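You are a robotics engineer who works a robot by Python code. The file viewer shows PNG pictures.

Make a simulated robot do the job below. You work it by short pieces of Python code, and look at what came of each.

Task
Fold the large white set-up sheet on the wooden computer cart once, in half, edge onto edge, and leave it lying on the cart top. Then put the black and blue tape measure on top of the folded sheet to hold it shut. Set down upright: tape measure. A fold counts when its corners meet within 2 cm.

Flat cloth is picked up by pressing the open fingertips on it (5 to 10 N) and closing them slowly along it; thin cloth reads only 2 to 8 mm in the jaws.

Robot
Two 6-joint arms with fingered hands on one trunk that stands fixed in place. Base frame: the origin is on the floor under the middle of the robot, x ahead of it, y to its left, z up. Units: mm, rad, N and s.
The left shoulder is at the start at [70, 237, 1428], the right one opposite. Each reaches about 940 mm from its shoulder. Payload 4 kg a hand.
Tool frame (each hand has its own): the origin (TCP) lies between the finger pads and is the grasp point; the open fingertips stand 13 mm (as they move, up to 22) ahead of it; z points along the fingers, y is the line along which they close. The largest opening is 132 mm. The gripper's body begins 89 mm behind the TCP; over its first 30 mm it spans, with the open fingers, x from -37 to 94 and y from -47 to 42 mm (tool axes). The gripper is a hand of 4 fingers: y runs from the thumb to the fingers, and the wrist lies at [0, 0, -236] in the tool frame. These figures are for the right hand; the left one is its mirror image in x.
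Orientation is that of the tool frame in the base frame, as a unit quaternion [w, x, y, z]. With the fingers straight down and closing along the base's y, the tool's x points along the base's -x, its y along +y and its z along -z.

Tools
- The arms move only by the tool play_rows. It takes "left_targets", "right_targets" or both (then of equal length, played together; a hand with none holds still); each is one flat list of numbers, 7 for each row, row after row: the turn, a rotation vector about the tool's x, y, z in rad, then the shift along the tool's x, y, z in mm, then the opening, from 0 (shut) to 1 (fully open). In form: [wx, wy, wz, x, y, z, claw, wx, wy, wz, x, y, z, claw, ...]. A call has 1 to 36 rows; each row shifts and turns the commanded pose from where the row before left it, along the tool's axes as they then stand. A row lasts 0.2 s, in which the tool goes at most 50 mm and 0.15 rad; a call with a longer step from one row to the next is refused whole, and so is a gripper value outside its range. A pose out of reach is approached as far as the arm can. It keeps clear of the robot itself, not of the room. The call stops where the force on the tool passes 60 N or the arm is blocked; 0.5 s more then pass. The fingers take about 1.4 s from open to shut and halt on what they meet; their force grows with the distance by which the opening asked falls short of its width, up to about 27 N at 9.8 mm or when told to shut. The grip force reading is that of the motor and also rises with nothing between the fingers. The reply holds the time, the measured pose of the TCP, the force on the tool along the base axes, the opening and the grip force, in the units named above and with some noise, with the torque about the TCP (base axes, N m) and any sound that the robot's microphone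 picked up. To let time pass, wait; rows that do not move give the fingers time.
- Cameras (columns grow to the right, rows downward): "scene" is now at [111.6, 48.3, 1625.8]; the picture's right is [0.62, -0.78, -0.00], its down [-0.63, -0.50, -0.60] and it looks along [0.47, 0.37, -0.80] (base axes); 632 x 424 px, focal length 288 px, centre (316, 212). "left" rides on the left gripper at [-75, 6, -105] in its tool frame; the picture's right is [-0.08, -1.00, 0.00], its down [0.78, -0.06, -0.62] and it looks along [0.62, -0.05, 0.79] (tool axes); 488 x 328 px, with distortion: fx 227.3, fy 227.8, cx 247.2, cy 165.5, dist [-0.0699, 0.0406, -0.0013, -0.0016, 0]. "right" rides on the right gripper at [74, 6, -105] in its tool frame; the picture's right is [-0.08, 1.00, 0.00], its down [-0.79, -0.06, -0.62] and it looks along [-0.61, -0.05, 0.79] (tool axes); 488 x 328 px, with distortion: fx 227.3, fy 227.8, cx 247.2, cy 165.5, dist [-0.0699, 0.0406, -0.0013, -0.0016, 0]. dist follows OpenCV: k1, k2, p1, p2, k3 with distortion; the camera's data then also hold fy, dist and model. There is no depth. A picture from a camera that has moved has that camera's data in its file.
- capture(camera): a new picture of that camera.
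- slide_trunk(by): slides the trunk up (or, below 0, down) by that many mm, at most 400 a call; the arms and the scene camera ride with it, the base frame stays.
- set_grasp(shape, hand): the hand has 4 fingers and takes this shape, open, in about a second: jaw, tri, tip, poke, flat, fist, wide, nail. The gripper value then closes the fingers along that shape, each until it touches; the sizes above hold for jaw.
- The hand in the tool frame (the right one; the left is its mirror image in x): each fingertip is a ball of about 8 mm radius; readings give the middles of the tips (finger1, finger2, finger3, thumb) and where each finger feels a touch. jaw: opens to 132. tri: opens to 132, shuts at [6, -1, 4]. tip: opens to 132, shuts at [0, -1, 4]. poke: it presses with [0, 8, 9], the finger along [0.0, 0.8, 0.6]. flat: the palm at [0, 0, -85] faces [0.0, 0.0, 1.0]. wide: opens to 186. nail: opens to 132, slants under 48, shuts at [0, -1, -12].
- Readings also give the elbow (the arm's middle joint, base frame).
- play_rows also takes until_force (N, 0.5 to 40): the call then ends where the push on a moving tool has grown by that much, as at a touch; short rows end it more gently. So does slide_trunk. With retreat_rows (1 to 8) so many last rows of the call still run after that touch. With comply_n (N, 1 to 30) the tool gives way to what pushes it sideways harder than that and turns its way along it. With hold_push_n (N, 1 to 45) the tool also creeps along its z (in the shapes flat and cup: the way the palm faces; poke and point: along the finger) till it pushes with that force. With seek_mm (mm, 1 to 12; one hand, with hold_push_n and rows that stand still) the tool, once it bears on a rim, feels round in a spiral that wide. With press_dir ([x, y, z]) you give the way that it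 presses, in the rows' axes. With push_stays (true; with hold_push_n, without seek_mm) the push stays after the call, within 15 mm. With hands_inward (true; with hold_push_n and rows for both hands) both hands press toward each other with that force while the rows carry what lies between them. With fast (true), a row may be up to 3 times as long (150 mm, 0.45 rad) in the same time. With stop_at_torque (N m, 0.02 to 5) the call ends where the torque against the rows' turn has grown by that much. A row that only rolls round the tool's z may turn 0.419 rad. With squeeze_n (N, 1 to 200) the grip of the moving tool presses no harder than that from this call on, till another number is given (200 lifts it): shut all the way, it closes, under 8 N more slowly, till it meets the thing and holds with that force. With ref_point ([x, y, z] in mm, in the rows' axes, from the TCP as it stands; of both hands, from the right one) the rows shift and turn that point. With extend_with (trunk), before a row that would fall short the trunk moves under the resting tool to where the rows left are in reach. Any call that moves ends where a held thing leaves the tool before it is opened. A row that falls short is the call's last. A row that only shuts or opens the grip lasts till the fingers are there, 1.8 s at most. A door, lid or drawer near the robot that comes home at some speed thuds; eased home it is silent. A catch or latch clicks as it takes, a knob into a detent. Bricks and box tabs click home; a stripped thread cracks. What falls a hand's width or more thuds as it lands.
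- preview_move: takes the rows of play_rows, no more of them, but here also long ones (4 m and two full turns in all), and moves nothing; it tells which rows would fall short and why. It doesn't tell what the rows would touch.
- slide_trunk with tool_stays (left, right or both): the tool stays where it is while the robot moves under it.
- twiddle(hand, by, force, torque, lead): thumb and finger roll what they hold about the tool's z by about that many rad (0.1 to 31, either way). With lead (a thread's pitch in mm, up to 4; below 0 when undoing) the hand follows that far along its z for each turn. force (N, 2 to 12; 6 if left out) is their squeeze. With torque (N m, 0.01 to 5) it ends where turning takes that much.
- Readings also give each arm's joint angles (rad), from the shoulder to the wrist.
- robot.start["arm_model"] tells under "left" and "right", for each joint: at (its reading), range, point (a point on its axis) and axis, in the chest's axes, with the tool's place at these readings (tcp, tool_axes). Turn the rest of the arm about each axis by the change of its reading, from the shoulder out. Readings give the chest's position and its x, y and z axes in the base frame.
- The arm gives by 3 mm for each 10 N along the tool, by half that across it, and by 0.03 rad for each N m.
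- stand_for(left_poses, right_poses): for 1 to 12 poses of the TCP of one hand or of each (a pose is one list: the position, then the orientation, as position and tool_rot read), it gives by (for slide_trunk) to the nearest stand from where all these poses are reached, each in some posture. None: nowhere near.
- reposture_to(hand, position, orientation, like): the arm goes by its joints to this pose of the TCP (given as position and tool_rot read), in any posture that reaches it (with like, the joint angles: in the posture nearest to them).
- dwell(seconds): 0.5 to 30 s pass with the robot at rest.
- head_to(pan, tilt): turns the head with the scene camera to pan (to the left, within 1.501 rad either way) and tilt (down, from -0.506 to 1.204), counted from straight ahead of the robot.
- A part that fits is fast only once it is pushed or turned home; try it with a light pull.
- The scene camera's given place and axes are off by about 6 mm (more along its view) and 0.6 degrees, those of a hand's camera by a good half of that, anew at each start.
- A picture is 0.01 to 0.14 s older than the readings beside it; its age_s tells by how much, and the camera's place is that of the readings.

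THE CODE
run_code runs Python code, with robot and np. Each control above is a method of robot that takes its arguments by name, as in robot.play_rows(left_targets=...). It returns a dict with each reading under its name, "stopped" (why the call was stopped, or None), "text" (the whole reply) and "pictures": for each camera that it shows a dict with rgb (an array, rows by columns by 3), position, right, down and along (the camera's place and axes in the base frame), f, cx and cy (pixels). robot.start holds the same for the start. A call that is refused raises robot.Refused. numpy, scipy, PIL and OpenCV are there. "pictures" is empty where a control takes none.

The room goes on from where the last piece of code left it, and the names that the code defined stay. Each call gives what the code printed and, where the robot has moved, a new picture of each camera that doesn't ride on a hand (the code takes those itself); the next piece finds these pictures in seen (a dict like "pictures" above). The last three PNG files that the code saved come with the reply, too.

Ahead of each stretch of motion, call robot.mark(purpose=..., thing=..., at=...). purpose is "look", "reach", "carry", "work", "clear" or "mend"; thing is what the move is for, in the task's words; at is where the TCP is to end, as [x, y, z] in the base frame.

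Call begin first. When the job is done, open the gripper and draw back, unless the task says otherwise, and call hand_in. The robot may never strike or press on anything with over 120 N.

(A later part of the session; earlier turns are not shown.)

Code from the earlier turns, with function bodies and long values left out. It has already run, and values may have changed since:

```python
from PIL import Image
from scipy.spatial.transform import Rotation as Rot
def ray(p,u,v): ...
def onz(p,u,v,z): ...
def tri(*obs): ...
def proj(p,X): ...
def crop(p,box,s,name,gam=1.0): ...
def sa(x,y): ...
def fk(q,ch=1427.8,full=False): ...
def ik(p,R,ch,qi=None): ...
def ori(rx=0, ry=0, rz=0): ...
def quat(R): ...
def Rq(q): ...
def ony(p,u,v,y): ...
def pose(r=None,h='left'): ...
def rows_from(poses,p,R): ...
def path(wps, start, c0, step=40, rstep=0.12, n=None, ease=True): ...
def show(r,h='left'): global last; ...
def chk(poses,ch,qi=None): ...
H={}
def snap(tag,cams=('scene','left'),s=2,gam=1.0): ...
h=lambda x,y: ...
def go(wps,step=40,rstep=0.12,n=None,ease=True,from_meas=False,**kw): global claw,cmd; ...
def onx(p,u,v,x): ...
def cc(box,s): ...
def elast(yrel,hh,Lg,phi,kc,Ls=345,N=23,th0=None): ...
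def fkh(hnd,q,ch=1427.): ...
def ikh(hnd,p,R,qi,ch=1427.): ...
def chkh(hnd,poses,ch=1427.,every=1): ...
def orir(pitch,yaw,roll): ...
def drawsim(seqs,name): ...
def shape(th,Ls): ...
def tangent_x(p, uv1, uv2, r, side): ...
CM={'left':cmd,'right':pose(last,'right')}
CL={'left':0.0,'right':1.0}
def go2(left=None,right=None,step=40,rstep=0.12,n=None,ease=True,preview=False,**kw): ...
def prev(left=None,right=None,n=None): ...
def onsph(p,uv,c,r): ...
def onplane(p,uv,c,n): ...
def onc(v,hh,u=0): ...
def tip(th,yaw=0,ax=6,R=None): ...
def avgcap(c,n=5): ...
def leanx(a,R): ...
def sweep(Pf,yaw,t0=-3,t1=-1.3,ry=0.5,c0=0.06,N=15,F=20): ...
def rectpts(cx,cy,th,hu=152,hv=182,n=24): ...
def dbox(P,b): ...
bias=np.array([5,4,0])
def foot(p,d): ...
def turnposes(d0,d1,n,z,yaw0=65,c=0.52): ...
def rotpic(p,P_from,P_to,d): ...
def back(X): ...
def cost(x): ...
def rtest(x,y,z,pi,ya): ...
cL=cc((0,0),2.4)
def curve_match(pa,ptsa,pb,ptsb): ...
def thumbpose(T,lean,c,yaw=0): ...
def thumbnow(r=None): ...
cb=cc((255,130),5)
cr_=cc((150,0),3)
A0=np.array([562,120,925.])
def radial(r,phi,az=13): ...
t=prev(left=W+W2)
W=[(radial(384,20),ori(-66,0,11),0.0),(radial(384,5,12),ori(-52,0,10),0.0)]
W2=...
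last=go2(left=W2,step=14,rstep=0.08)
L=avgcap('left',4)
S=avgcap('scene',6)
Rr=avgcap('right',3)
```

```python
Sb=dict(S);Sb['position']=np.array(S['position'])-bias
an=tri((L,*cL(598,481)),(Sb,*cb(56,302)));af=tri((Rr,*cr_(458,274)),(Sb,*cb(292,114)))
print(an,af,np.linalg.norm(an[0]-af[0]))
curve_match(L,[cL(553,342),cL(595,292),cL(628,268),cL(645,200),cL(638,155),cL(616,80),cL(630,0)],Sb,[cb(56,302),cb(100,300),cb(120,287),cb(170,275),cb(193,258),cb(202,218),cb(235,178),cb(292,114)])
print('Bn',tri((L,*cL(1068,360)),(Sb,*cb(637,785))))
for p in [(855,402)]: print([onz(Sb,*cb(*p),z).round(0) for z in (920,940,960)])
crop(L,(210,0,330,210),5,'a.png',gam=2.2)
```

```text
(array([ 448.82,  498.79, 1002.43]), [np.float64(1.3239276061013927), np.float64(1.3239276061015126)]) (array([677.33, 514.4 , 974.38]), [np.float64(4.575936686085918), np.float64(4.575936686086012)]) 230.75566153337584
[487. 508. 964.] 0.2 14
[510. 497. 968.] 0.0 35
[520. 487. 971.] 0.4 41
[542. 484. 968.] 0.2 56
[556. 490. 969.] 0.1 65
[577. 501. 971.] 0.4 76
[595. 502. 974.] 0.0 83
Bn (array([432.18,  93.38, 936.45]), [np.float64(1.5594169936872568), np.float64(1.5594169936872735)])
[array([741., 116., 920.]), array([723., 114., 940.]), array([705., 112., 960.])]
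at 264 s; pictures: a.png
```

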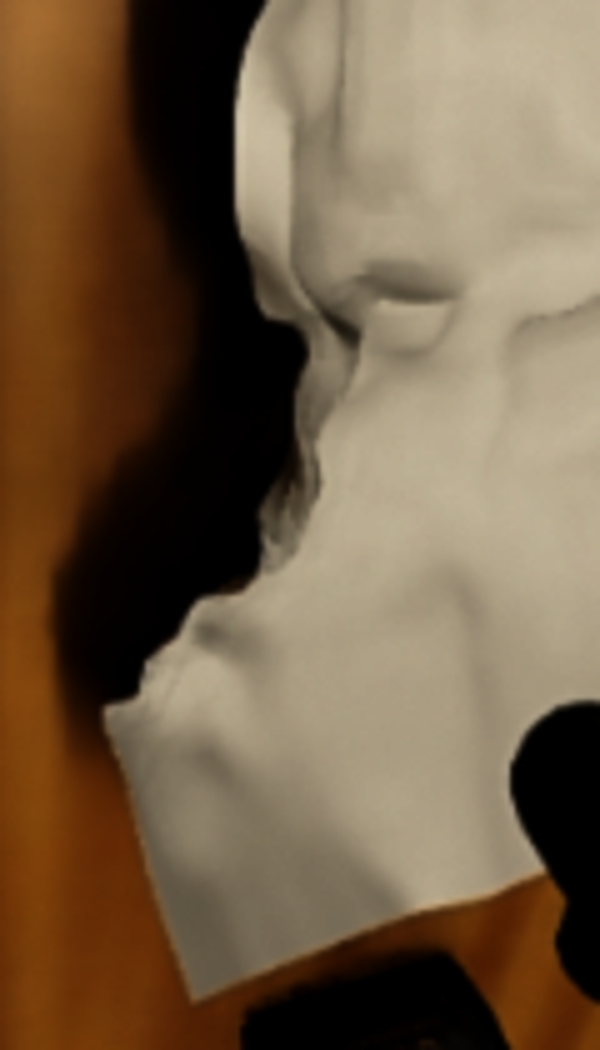

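```python
CM['left']=pose(last,'left')
W=[(np.array([530,490,1030.]),ori(-5,3,-45),0.62),(np.array([537,462,1000.]),ori(0,0,-85),0.66)]
print(prev(left=W))
robot.mark(purpose='mend',thing='set-up sheet',at=[537,470,930])
last=go2(left=W,step=25,rstep=0.14)
L=avgcap('left',4);H['c2_24l']=L;crop(L,(0,0,488,328),2.4,'left.png',gam=1.3)
crop(L,(130,130,370,300),4.8,'a.png',gam=1.6)
```

```text
12 rows: every row is in reach
t 267.9 stopped None
  position [538.3, 459.7, 1000.8]
  tool_rot [0.0, 0.677, 0.736, 0.001]
  wrist_force [0.3, -0.1, 0.2]
  wrist_torque [0.04, 0.03, 0.01]
  finger_gap 85.2
  grip_force 0.1
  fingertips [[-22.6, 51.2, 5.4], [0.1, 50.9, 4.6], [22.7, 50.7, 6.5], [1.0, -51.7, 4.2]]
  joint angles [0.361, 0.576, 0.0, 1.515, 0.564, -1.881, 0.049]
  chest [0.3, 0.8, 1426.6]
  > left joints allow a turn about the tool's z of: [2.967, -2.793]
at 268 s; pictures: scene, left.png, a.png
```

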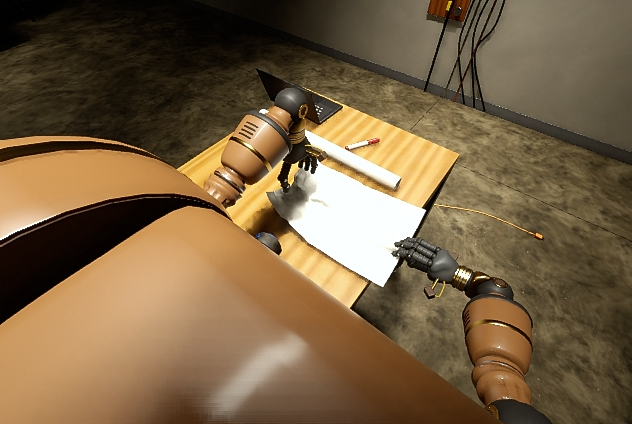

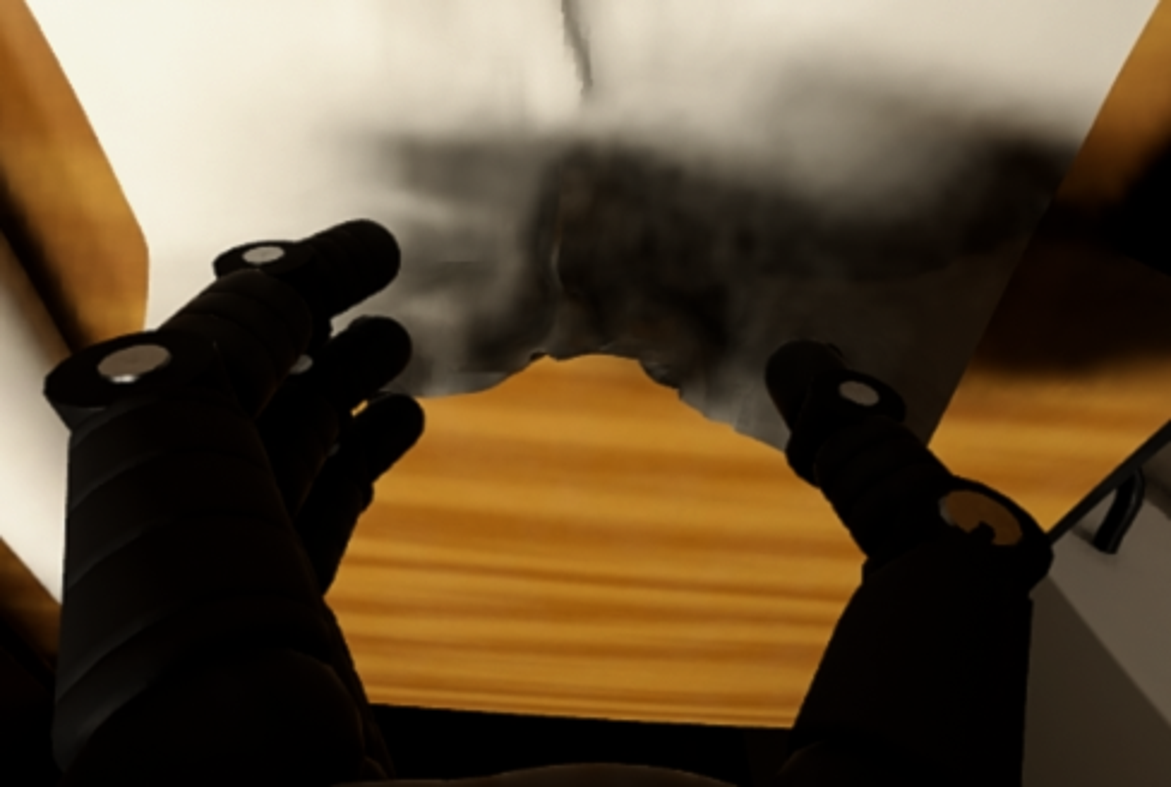

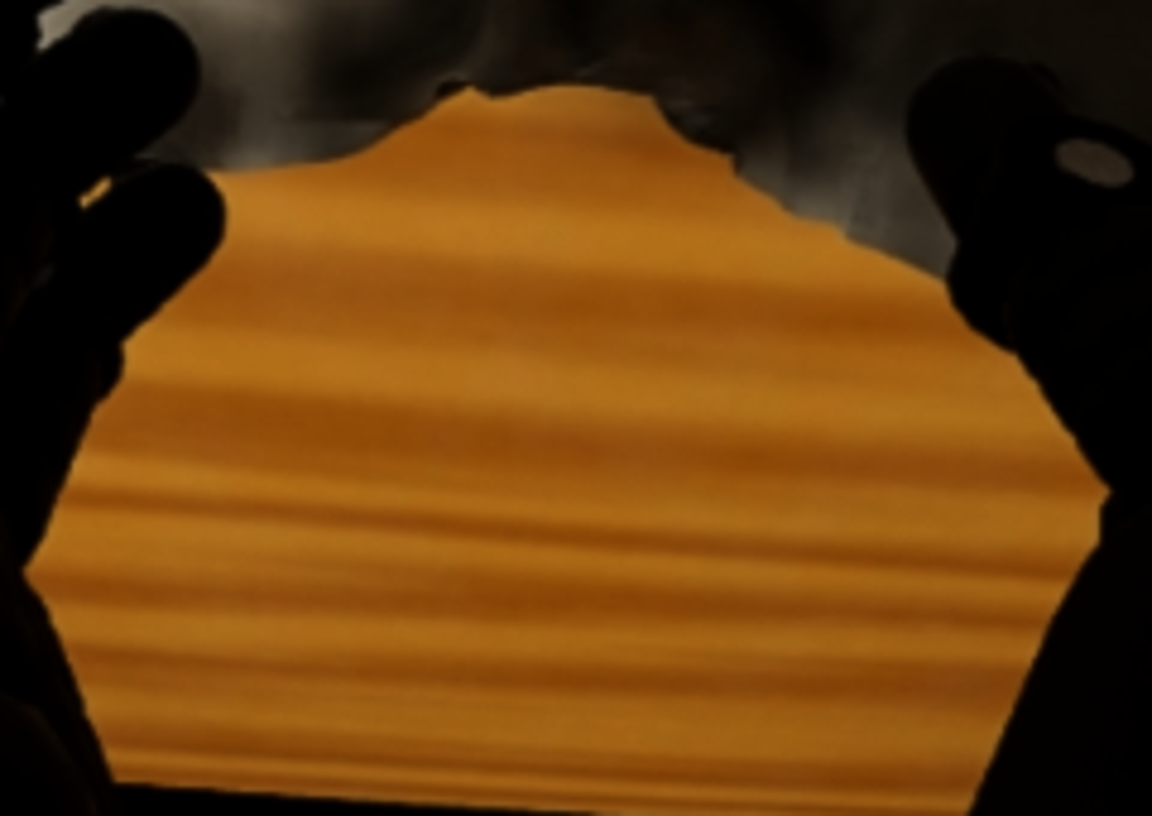

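```python
L=avgcap('left',12);H['c2_24l']=L
a=L['rgb'].astype(float)[70:200,160:340].mean(2);a=np.clip((a-12)/90,0,1)**0.7
Image.fromarray((a*255).astype(np.uint8)).resize((180*6,130*6),Image.BICUBIC).save('a.png')
curve_match(L,[cL(420,398),cL(490,388),cL(545,355),cL(595,354),cL(640,362),cL(680,395),cL(735,427),cL(785,450)],H['c2_23l'],[cL(598,481),cL(553,342),cL(595,292),cL(628,268),cL(645,200),cL(638,155),cL(616,80),cL(630,0)])
print([onz(L,*cL(*p),922).round(0) for p in [(28,0),(148,250),(1160,0),(1060,190)]])
```

```text
[590. 500. 968.] 0.3 100
[569. 495. 964.] 0.1 84
[552. 484. 957.] 0.2 72
[536. 480. 959.] 0.1 57
[522. 481. 959.] 0.1 49
[505. 492. 959.] 0.0 31
[481. 506. 955.] 0.3 14
[467. 501. 969.] 0.1 9
[array([703., 415., 922.]), array([699., 485., 922.]), array([399., 366., 922.]), array([389., 414., 922.])]
at 268 s; pictures: a.png
```

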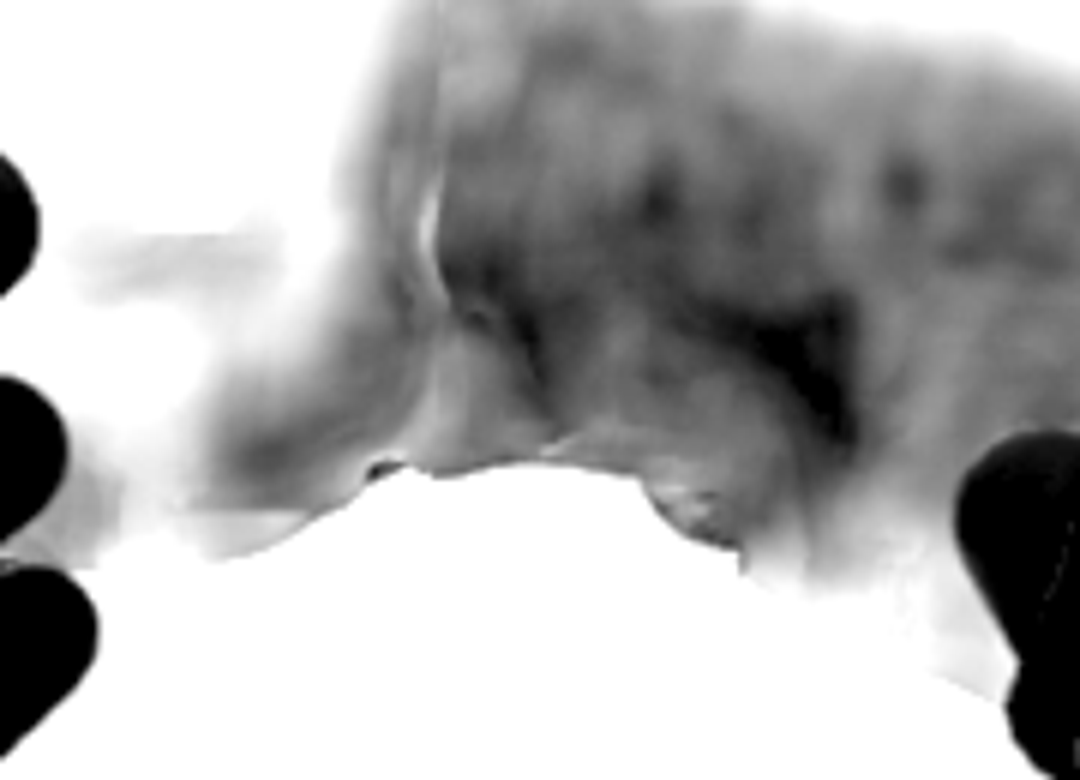

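```python
CM['left']=pose(last,'left');Rs=ori(0,0,-85)
W=[(np.array([537,456,960.]),Rs,0.66),(np.array([536,462,941.]),Rs,0.66),(np.array([535,480,935.]),Rs,0.66)]
last=go2(left=W,n=9,until_force=6)
last=robot.play_rows(left_targets=[0,0,0,0,0,0,0.66]*4,hold_push_n=14,push_stays=True);show(last);show(last,'right')
L=avgcap('left',3);H['c2_25l']=L;crop(L,(0,0,488,328),2.0,'left.png',gam=0.6)
S=avgcap('scene',4);H['c2_25s']=S;crop(S,(245,130,445,310),5,'b.png',gam=2.0)
```

```text
t 272.2 stopped None
  position [533.9, 480.6, 934.5]
  tool_rot [0.0, 0.673, 0.739, 0.002]
  wrist_force [0.6, -1.1, 0.8]
  wrist_torque [0.0, 0.01, 0.03]
  finger_gap 86.3
  grip_force 0.1
  fingertips [[-22.6, 51.2, 5.4], [0.1, 50.9, 4.6], [22.7, 50.7, 6.5], [-0.3, -53.9, 3.4]]
  joint angles [0.319, 0.56, 0.0, 1.367, 0.534, -1.714, -0.016]
  chest [0.4, 0.9, 1426.6]
  > left joints allow a turn about the tool's z of: [2.967, -2.967]
t 273.4 stopped None
  position [533.4, 479.6, 929.0]
  tool_rot [0.003, 0.674, 0.739, 0.002]
  wrist_force [1.5, -3.6, 13.1]
  wrist_torque [-0.08, 0.07, 0.04]
  finger_gap 86.5
  grip_force 0.1
  fingertips [[-22.6, 51.2, 5.4], [-0.2, 51.9, 4.7], [23.0, 50.5, 4.2], [0.4, -53.1, 3.6]]
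  joint angles [0.319, 0.552, 0.0, 1.349, 0.527, -1.695, -0.024]
  chest [-2.2, -1.5, 1426.9]
  > left joints allow a turn about the tool's z of: [2.967, -2.967]
t 273.4 stopped None
  position [560.4, 114.2, 927.2]
  tool_rot [-0.001, -0.001, 0.764, 0.645]
  wrist_force [-0.1, 0.8, -0.1]
  wrist_torque [-0.03, 0.0, -0.01]
  finger_gap 0.1
  grip_force 7.1
  fingertips [[22.9, -3.3, 2.7], [-0.2, 8.9, 8.9], [-22.7, -3.3, 4.3], [-0.6, -4.9, 2.7]]
  joint angles [0.487, -0.183, 0.0, 0.667, 1.297, -1.36, -1.95]
  chest [-2.2, -1.5, 1426.9]
  > left joints allow a turn about the tool's z of: [2.967, -2.967]
at 274 s; pictures: scene, left.png, b.png
```

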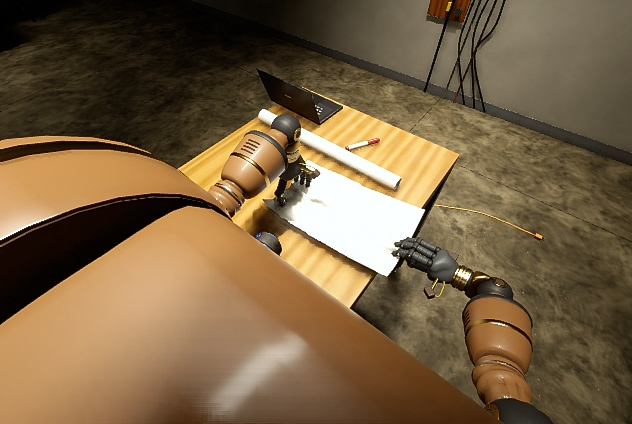

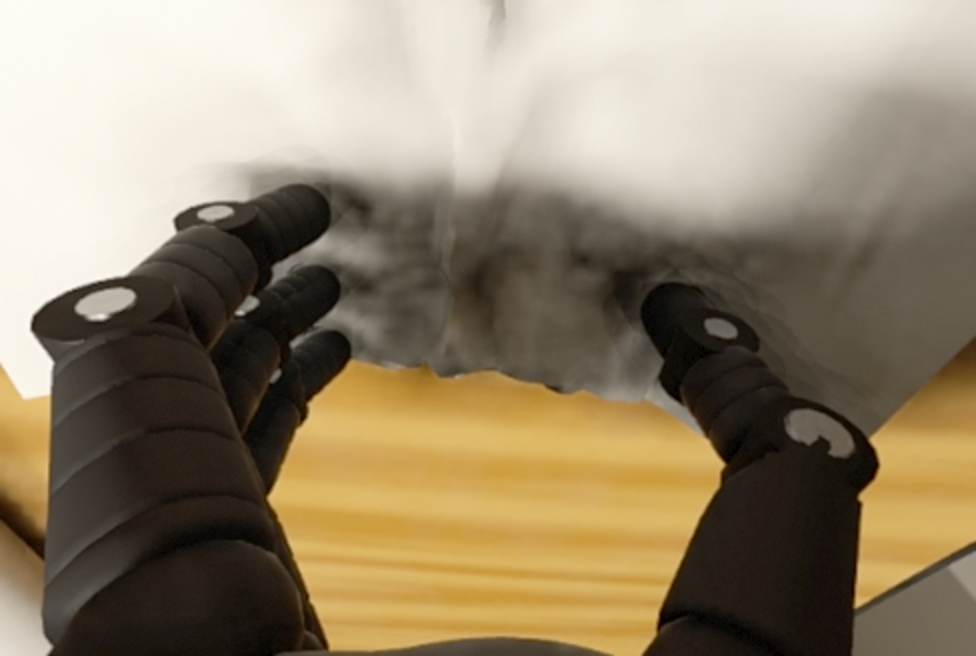

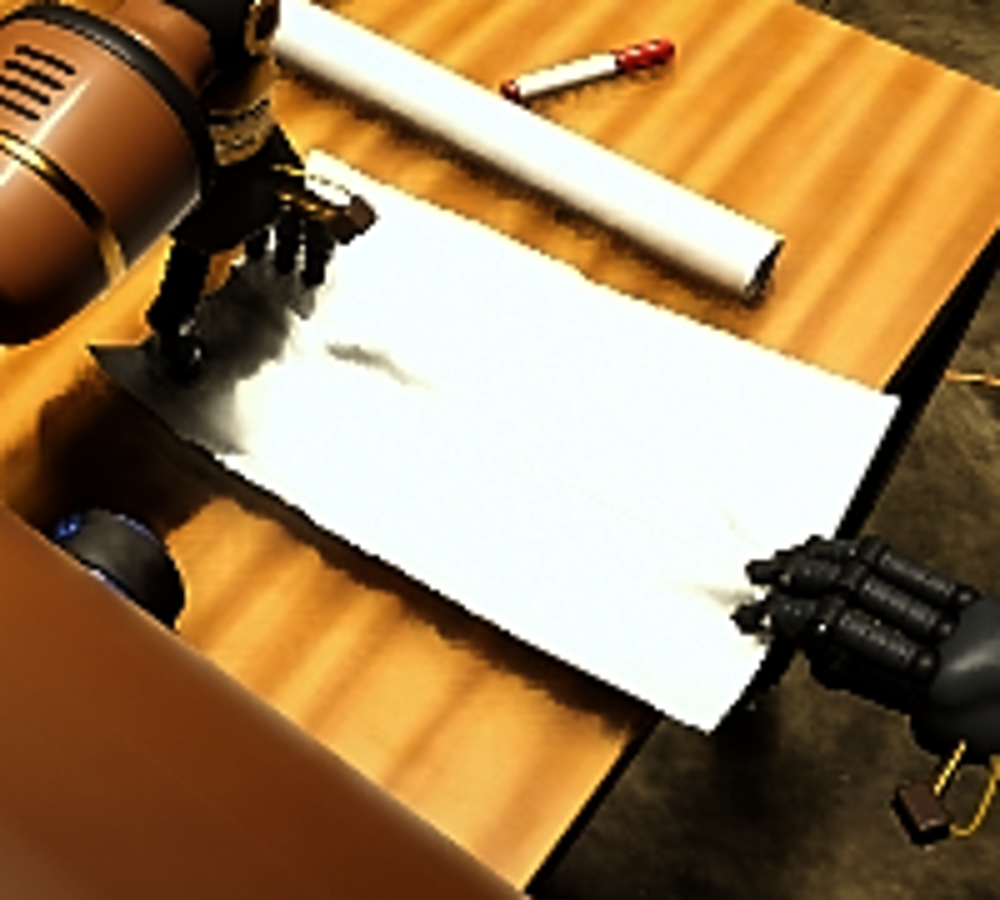

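```python
rows=[]
for c_ in np.linspace(0.66,1.0,9)[1:]: rows+=[0,0,0,0,0,0,float(c_)]
rows+=[0,0,0,0,0,0,1.0]*2
last=robot.play_rows(left_targets=rows,hold_push_n=14,push_stays=True);show(last);CL['left']=1.0;CM['left']=pose(last,'left')
L=avgcap('left',3);H['c2_26l']=L;crop(L,(0,0,488,328),2.0,'left.png',gam=0.6)
S=avgcap('scene',4);H['c2_26s']=S;crop(S,(245,130,445,310),5,'b.png',gam=2.0)
Rr=avgcap('right',3);H['c2_26r']=Rr;crop(Rr,(150,0,488,250),3,'right.png',gam=1.8)
```

```text
t 278.1 stopped None
  position [534.9, 479.1, 928.5]
  tool_rot [-0.002, 0.672, 0.74, -0.001]
  wrist_force [3.3, -0.8, 12.3]
  wrist_torque [-0.09, 0.31, 0.08]
  finger_gap 130.6
  grip_force 0.1
  fingertips [[-23.3, 74.2, 5.3], [-0.5, 73.9, 4.7], [22.9, 75.4, 4.8], [0.4, -72.5, 4.1]]
  joint angles [0.328, 0.548, 0.0, 1.339, 0.52, -1.702, -0.026]
  chest [-0.5, -1.1, 1426.6]
  > left_touch: [-, [0.4, 74.3, 12.9], -, [-0.3, -72.9, 12.8]]
  > left joints allow a turn about the tool's z of: [2.967, -2.967]
at 278 s; pictures: scene, left.png, b.png, right.png
```

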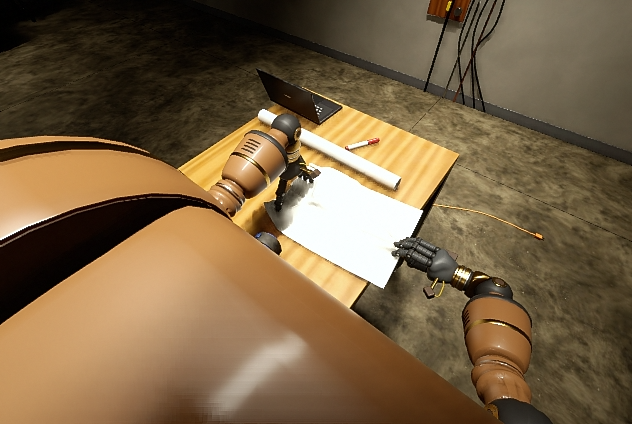

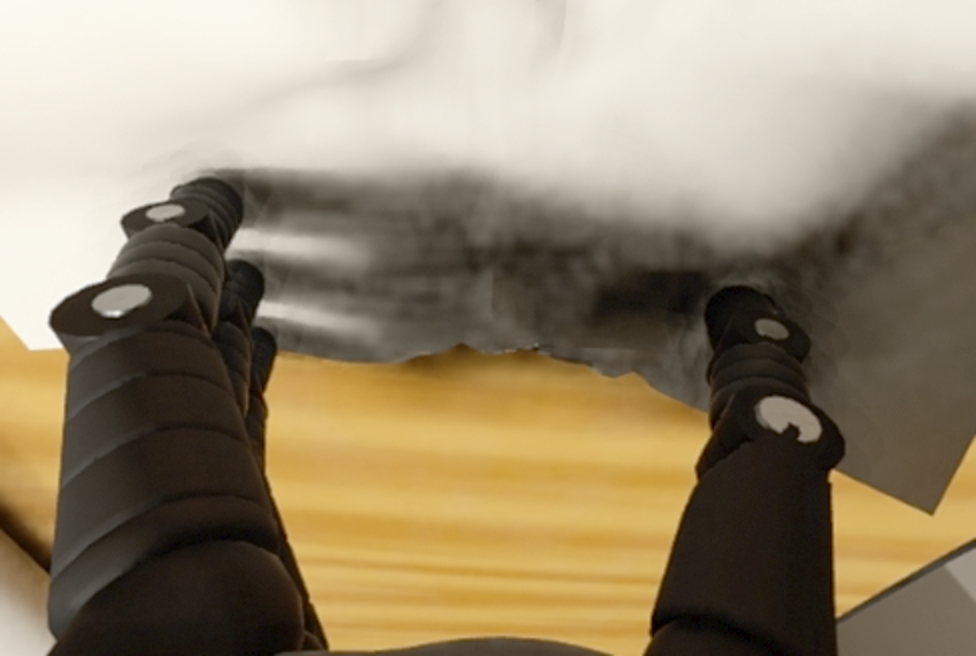

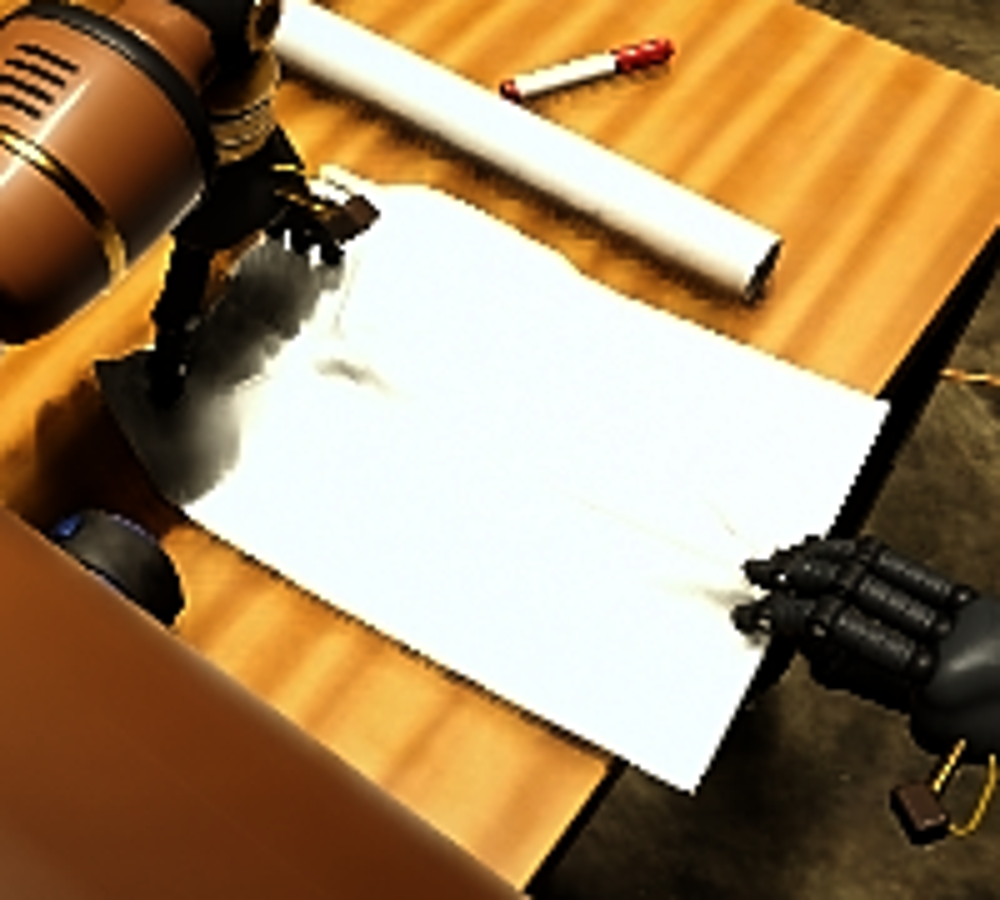

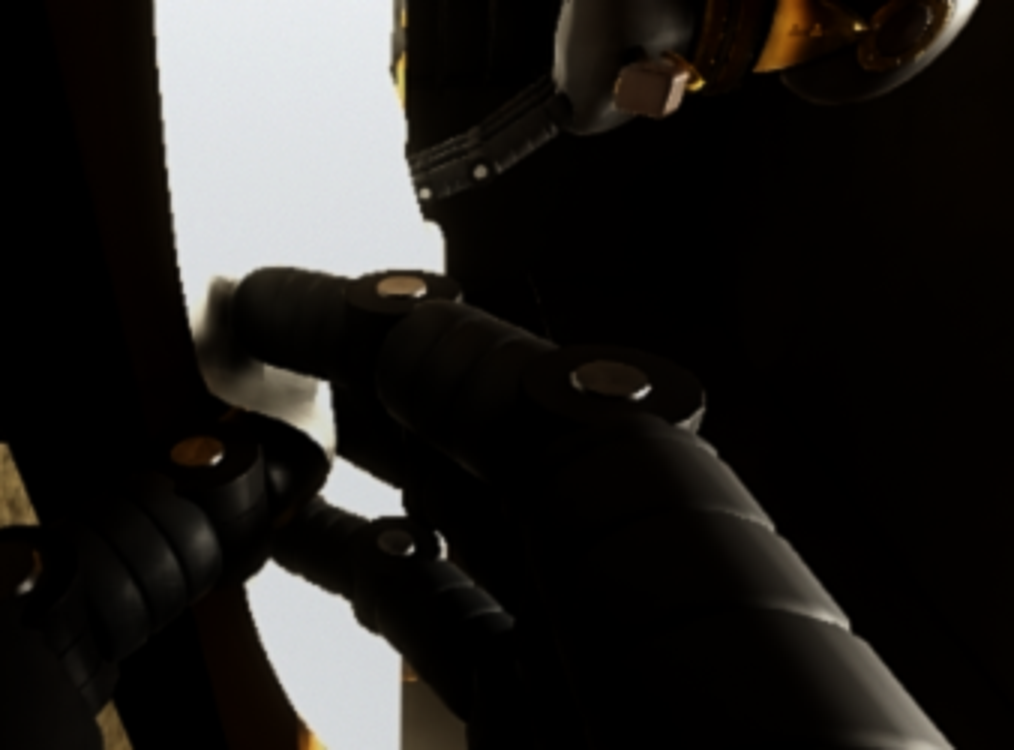

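```python
Sb=dict(S);Sb['position']=np.array(S['position'])-bias;cb2=cc((245,130),5)
an=tri((L,*h(933,514)),(Sb,*cb2(97,362)));af=tri((L,*h(30,350)),(Sb,*cb2(328,166)))
print(an,af,np.linalg.norm(an[0]-af[0]))
print([onz(L,*h(*p),z).round(0) for p in [(280,352),(380,362),(460,345),(540,348),(630,373),(705,410)] for z in (925,)])
```

```text
(array([424.81, 488.33, 976.96]), [np.float64(1.222645249901882), np.float64(1.2226452499017892)]) (array([681.56, 525.75, 921.75]), [np.float64(0.3146626698988291), np.float64(0.3146626698988464)]) 265.2690485514467
[array([599., 509., 925.]), array([567., 508., 925.]), array([543., 496., 925.]), array([518., 493., 925.]), array([486., 499., 925.]), array([453., 512., 925.])]
at 278 s; pictures: none, as the robot has not moved
```

```python
Rs=ori(0,0,-87);yh=Rs[:,1];print(yh)
p0=CM['left'][0].copy();Tt=p0-yh*73
def spanpose(Tq,c,z): p=Tq+yh*(9.5+66*c);p[2]=z;return (p,Rs,c)
W=[(p0+[0,0,14],Rs,1.0),spanpose(Tt+[3,0,0],0.7,948),spanpose(Tt+[4,2,0],0.4,944),spanpose(Tt+[2,3,0],0.4,937)]
print([w[0].round(0) for w in W],prev(left=W))
robot.mark(purpose='mend',thing='set-up sheet',at=[470,482,930])
last=go2(left=W,n=9)
last=robot.play_rows(left_targets=[0,0,0,0,0,0,0.4]*3,hold_push_n=10,push_stays=True);show(last)
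CM['left']=pose(last,'left');p1=CM['left'][0].copy()
L=avgcap('left',2);crop(L,(0,0,488,328),2.0,'a.png',gam=0.6)
PP=[(p1-yh*66*(c_-0.4),CM['left'][1],float(c_)) for c_ in np.linspace(0.4,0.8,9)[1:]];PP+=[PP[-1]]*2
last=robot.play_rows(left_targets=rows_from(PP,*CM['left']),hold_push_n=10,push_stays=True);show(last);CL['left']=0.8;CM['left']=pose(last,'left')
L=avgcap('left',3);H['c2_27l']=L;crop(L,(0,0,488,328),2.0,'left.png',gam=0.6)
S=avgcap('scene',4);H['c2_27s']=S;crop(S,(245,130,445,310),5,'b.png',gam=2.0)
```

```text
[1.   0.05 0.  ]
[array([535., 479., 942.]), array([521., 478., 948.]), array([502., 479., 944.]), array([500., 480., 937.])] 2 rows: every row is in reach
t 280.6 stopped None
  position [498.1, 481.7, 930.6]
  tool_rot [-0.002, 0.692, 0.722, 0.001]
  wrist_force [-0.8, -0.8, 3.3]
  wrist_torque [-0.05, 0.12, 0.03]
  finger_gap 98.8
  grip_force 11.8
  fingertips [[-23.0, 54.6, 7.1], [-0.4, 53.7, 6.3], [23.6, 54.6, 6.9], [0.0, -50.2, 5.7]]
  joint angles [0.199, 0.625, 0.0, 1.487, 0.613, -1.7, -0.007]
  chest [0.3, -1.2, 1426.7]
  > left joints allow a turn about the tool's z of: [2.967, -2.967]
t 282.0 stopped None
  position [500.1, 480.7, 927.9]
  tool_rot [0.004, 0.692, 0.722, 0.005]
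  wrist_force [1.2, -2.7, 7.2]
  wrist_torque [-0.11, -0.13, -0.02]
  finger_gap 44.0
  grip_force 4.1
  fingertips [[-22.4, 33.3, 5.4], [-0.5, 30.2, 4.6], [23.1, 29.0, 3.2], [-0.6, -26.9, 2.1]]
  joint angles [0.194, 0.625, 0.0, 1.487, 0.616, -1.682, -0.007]
  chest [0.4, -1.4, 1426.6]
  > left joints allow a turn about the tool's z of: [2.967, -2.967]
t 285.0 stopped None
  position [471.4, 480.1, 929.1]
  tool_rot [0.0, 0.691, 0.723, 0.004]
  wrist_force [-0.5, 0.0, 14.0]
  wrist_torque [-0.03, 0.26, 0.04]
  finger_gap 104.7
  grip_force 8.2
  fingertips [[-22.7, 58.8, 5.5], [-0.3, 57.5, 6.5], [23.4, 56.6, 5.0], [-0.8, -58.0, 3.5]]
  joint angles [0.105, 0.675, 0.0, 1.574, 0.674, -1.676, 0.047]
  chest [-2.0, -2.5, 1426.2]
  > left_touch: [-, -, -, [-5.6, -62.9, 14.8]]
  > left joints allow a turn about the tool's z of: [2.967, -2.967]
at 285 s; pictures: scene, a.png, left.png, b.png
```

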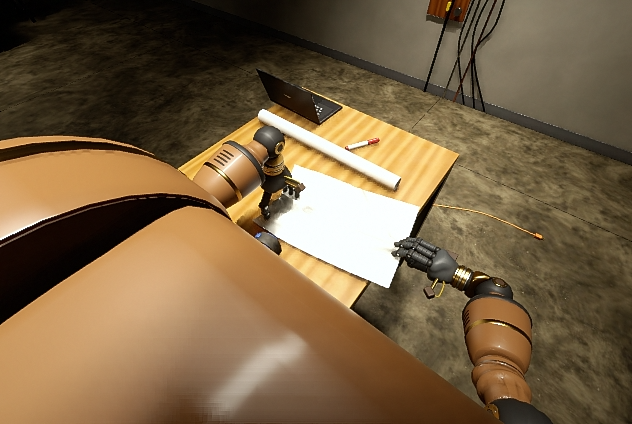

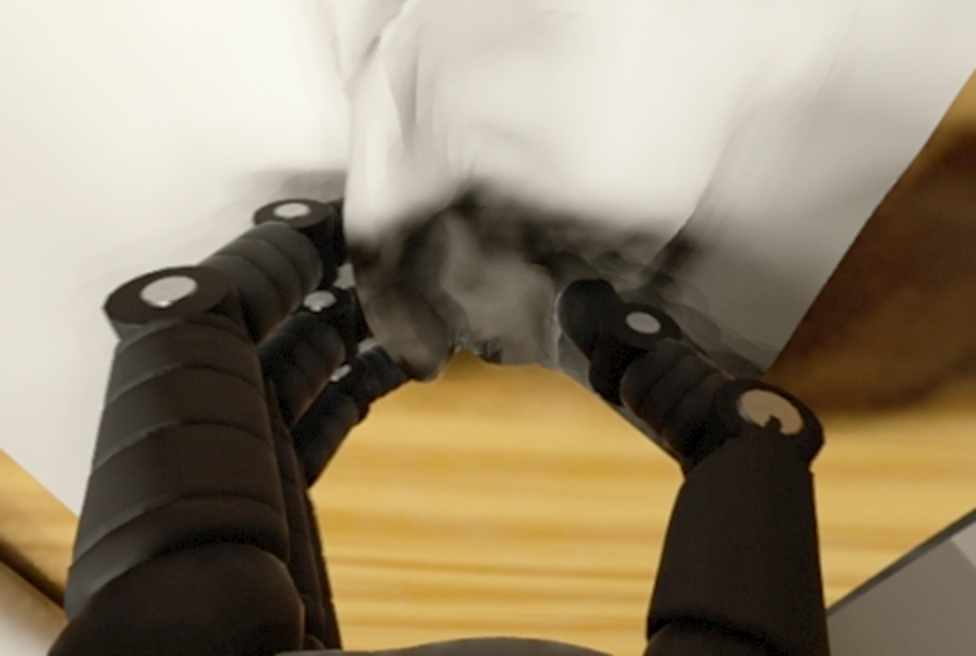

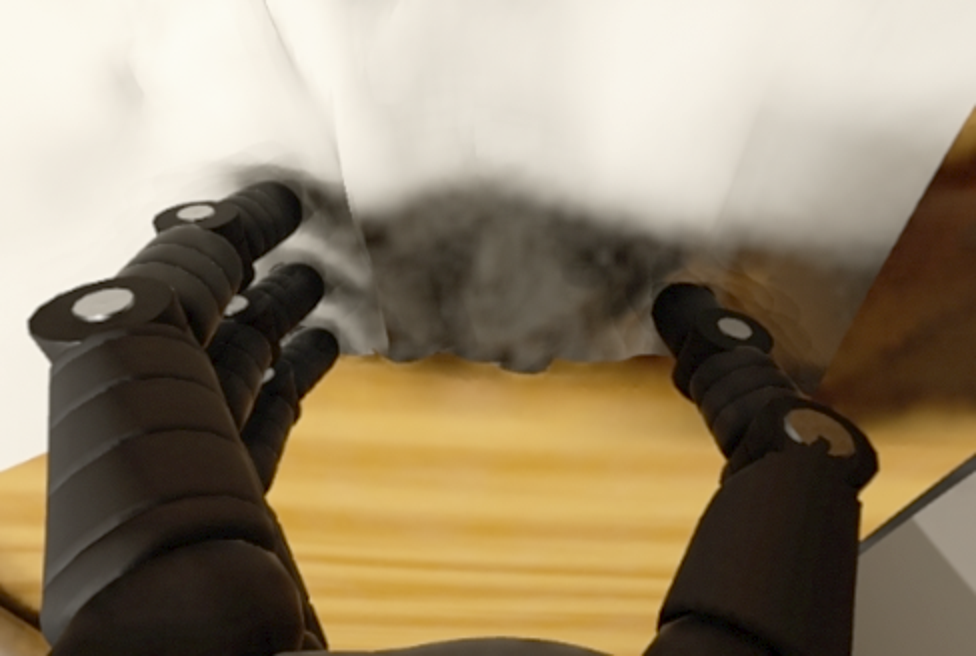

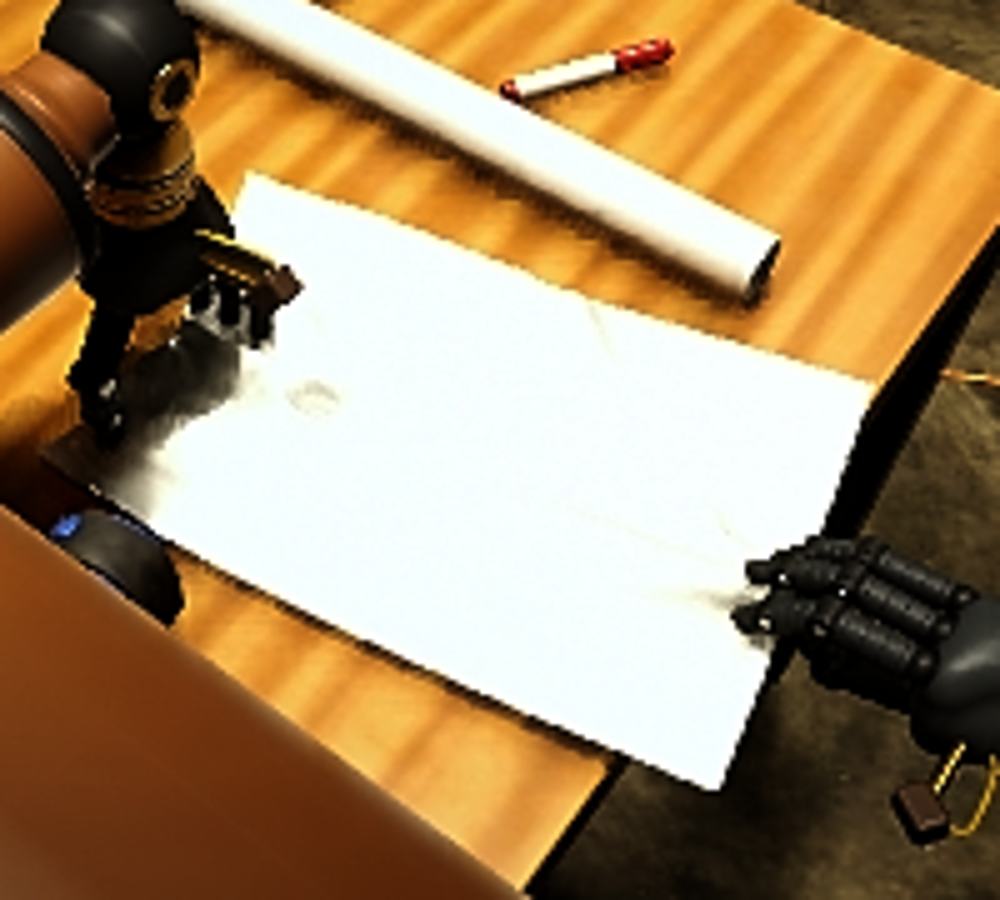

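```python
S=avgcap('scene',8);H['c2_27s']=S;Sb=dict(S);Sb['position']=np.array(S['position'])-bias
for nm,p in dict(An=(42,455),Af=(248,172),Bf=(875,385),Bn=(720,790)).items(): print(nm,[onz(Sb,*cb2(*p),z).round(0) for z in (917,930,950)])
Rr=avgcap('right',3);H['c2_27r']=Rr;crop(Rr,(150,0,488,328),2.8,'right.png',gam=1.2)
crop(S,(245,150,325,250),10,'a.png',gam=0.9)
show(last,'right')
```

```text
An [array([383., 506., 917.]), array([377., 498., 930.]), array([370., 484., 950.])]
Af [array([646., 570., 917.]), array([636., 560., 930.]), array([620., 545., 950.])]
Bf [array([744., 135., 917.]), array([733., 134., 930.]), array([715., 131., 950.])]
Bn [array([451.,  78., 917.]), array([444.,  78., 930.]), array([435.,  77., 950.])]
t 285.0 stopped None
  position [558.9, 113.2, 929.3]
  tool_rot [0.0, 0.0, 0.765, 0.644]
  wrist_force [-0.2, 0.3, 0.2]
  wrist_torque [0.02, 0.01, 0.01]
  finger_gap 0.1
  grip_force 7.9
  fingertips [[22.9, -3.3, 2.7], [-0.4, 8.7, 8.8], [-22.7, -3.3, 4.3], [-0.6, -4.9, 2.7]]
  joint angles [0.489, -0.183, 0.0, 0.667, 1.297, -1.36, -1.95]
  chest [-2.0, -2.5, 1426.2]
  > left_touch: [-, -, -, [-5.6, -62.9, 14.8]]
  > left joints allow a turn about the tool's z of: [2.967, -2.967]
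at 285 s; pictures: right.png, a.png
```

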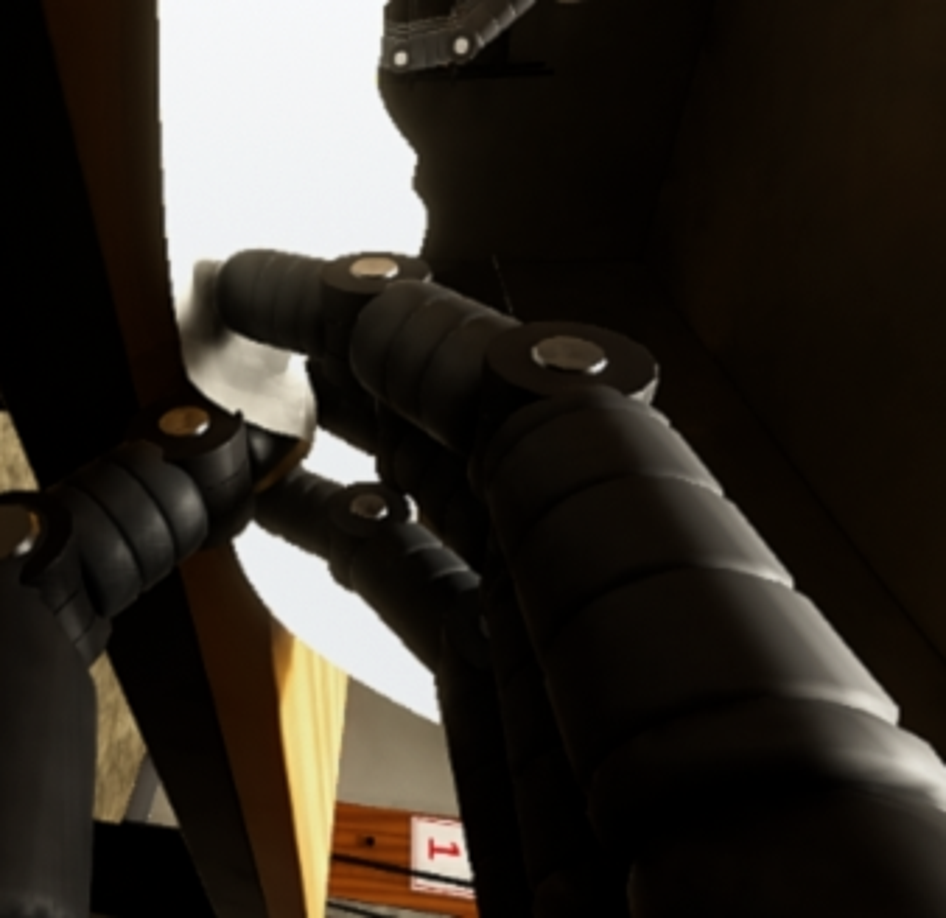

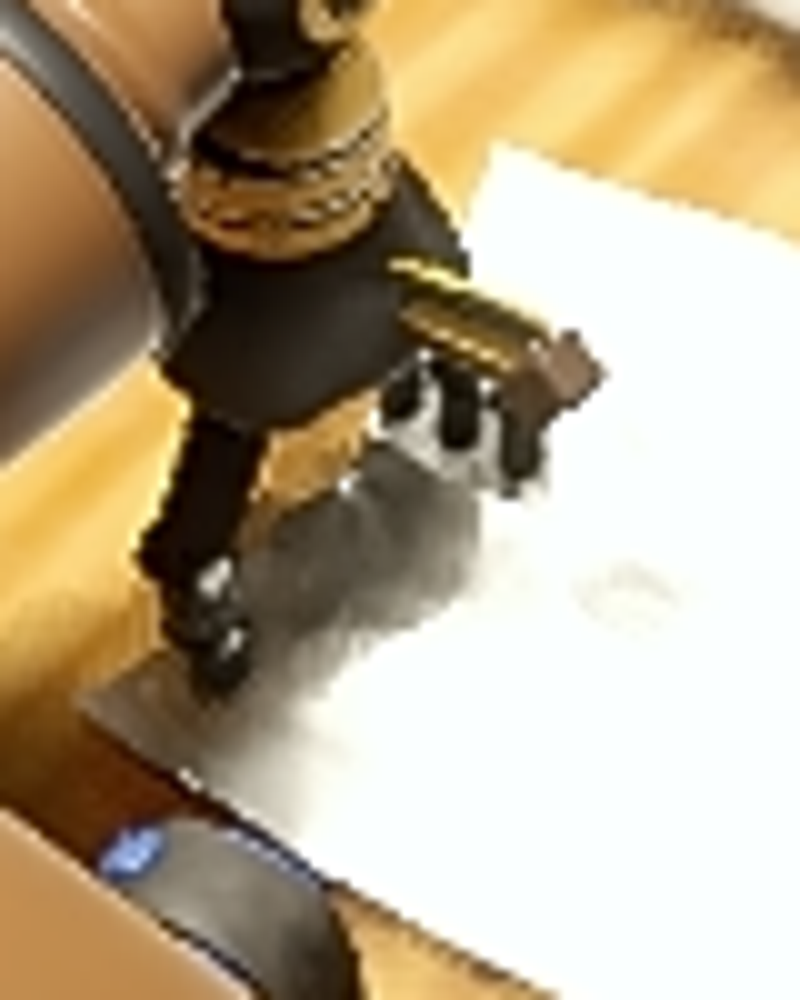

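```python
A1=np.array([560,120,0.]);p0,R0=CM['left'];PP=[]
v=np.array([.4,.8,1,1,1,.8,.4]);dd=-10.5*np.cumsum(v)/v.sum()
for d in dd:
    Rz=Rot.from_euler('z',d,degrees=True).as_matrix();PP.append((A1+Rz@(p0-A1)*[0.997,0.997,1],Rz@R0,0.8))
robot.mark(purpose='mend',thing='set-up sheet',at=list(PP[-1][0].round(0)))
last=robot.play_rows(left_targets=rows_from(PP,p0,R0),hold_push_n=5);show(last)
CM['left']=pose(last,'left');p0,R0=CM['left']
last=go2(left=[(p0+[0,0,22],R0,0.8),(p0+[0,-25,85],R0,0.8)],step=25)
CM['left']=pose(last,'left')
L=avgcap('left',8);H['c2_28l']=L;crop(L,(0,0,488,328),2.4,'left.png',gam=0.8)
S=avgcap('scene',4);H['c2_28s']=S;crop(S,(245,130,445,310),5,'b.png',gam=2.0)
Rr=avgcap('right',3);H['c2_28r']=Rr;crop(Rr,(150,0,488,250),3,'right.png',gam=1.8)
```

```text
t 287.6 stopped None
  position [540.0, 488.2, 931.2]
  tool_rot [0.002, 0.752, 0.659, 0.005]
  wrist_force [-1.4, 0.4, 3.5]
  wrist_torque [0.04, 0.0, 0.01]
  finger_gap 97.7
  grip_force 0.9
  fingertips [[-23.1, 57.8, 5.7], [-0.4, 55.6, 6.7], [23.4, 56.6, 5.0], [0.6, -57.8, 3.1]]
  joint angles [0.339, 0.559, 0.0, 1.316, 0.529, -1.679, -0.267]
  chest [0.5, -0.2, 1426.6]
  > left joints allow a turn about the tool's z of: [2.618, -3.142]
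t 288.6 stopped stopped in row 3 (left hand): the held thing left the tool; the commanded pose is now the measured one
  position [539.5, 489.2, 942.5]
  tool_rot [0.004, 0.753, 0.659, 0.003]
  wrist_force [-0.8, -0.2, 0.1]
  wrist_torque [0.01, -0.01, -0.03]
  finger_gap 105.0
  grip_force 0.0
  fingertips [[-22.4, 59.9, 6.0], [0.2, 60.9, 5.4], [23.2, 61.7, 6.5], [0.1, -62.4, 4.0]]
  joint angles [0.339, 0.576, 0.0, 1.349, 0.548, -1.712, -0.253]
  chest [0.4, 0.5, 1426.1]
  > left joints allow a turn about the tool's z of: [2.618, -3.142]
  > stopped in row 3 (left hand): the held thing left the tool; the commanded pose is now the measured one
at 289 s; pictures: scene, left.png, b.png, right.png
```

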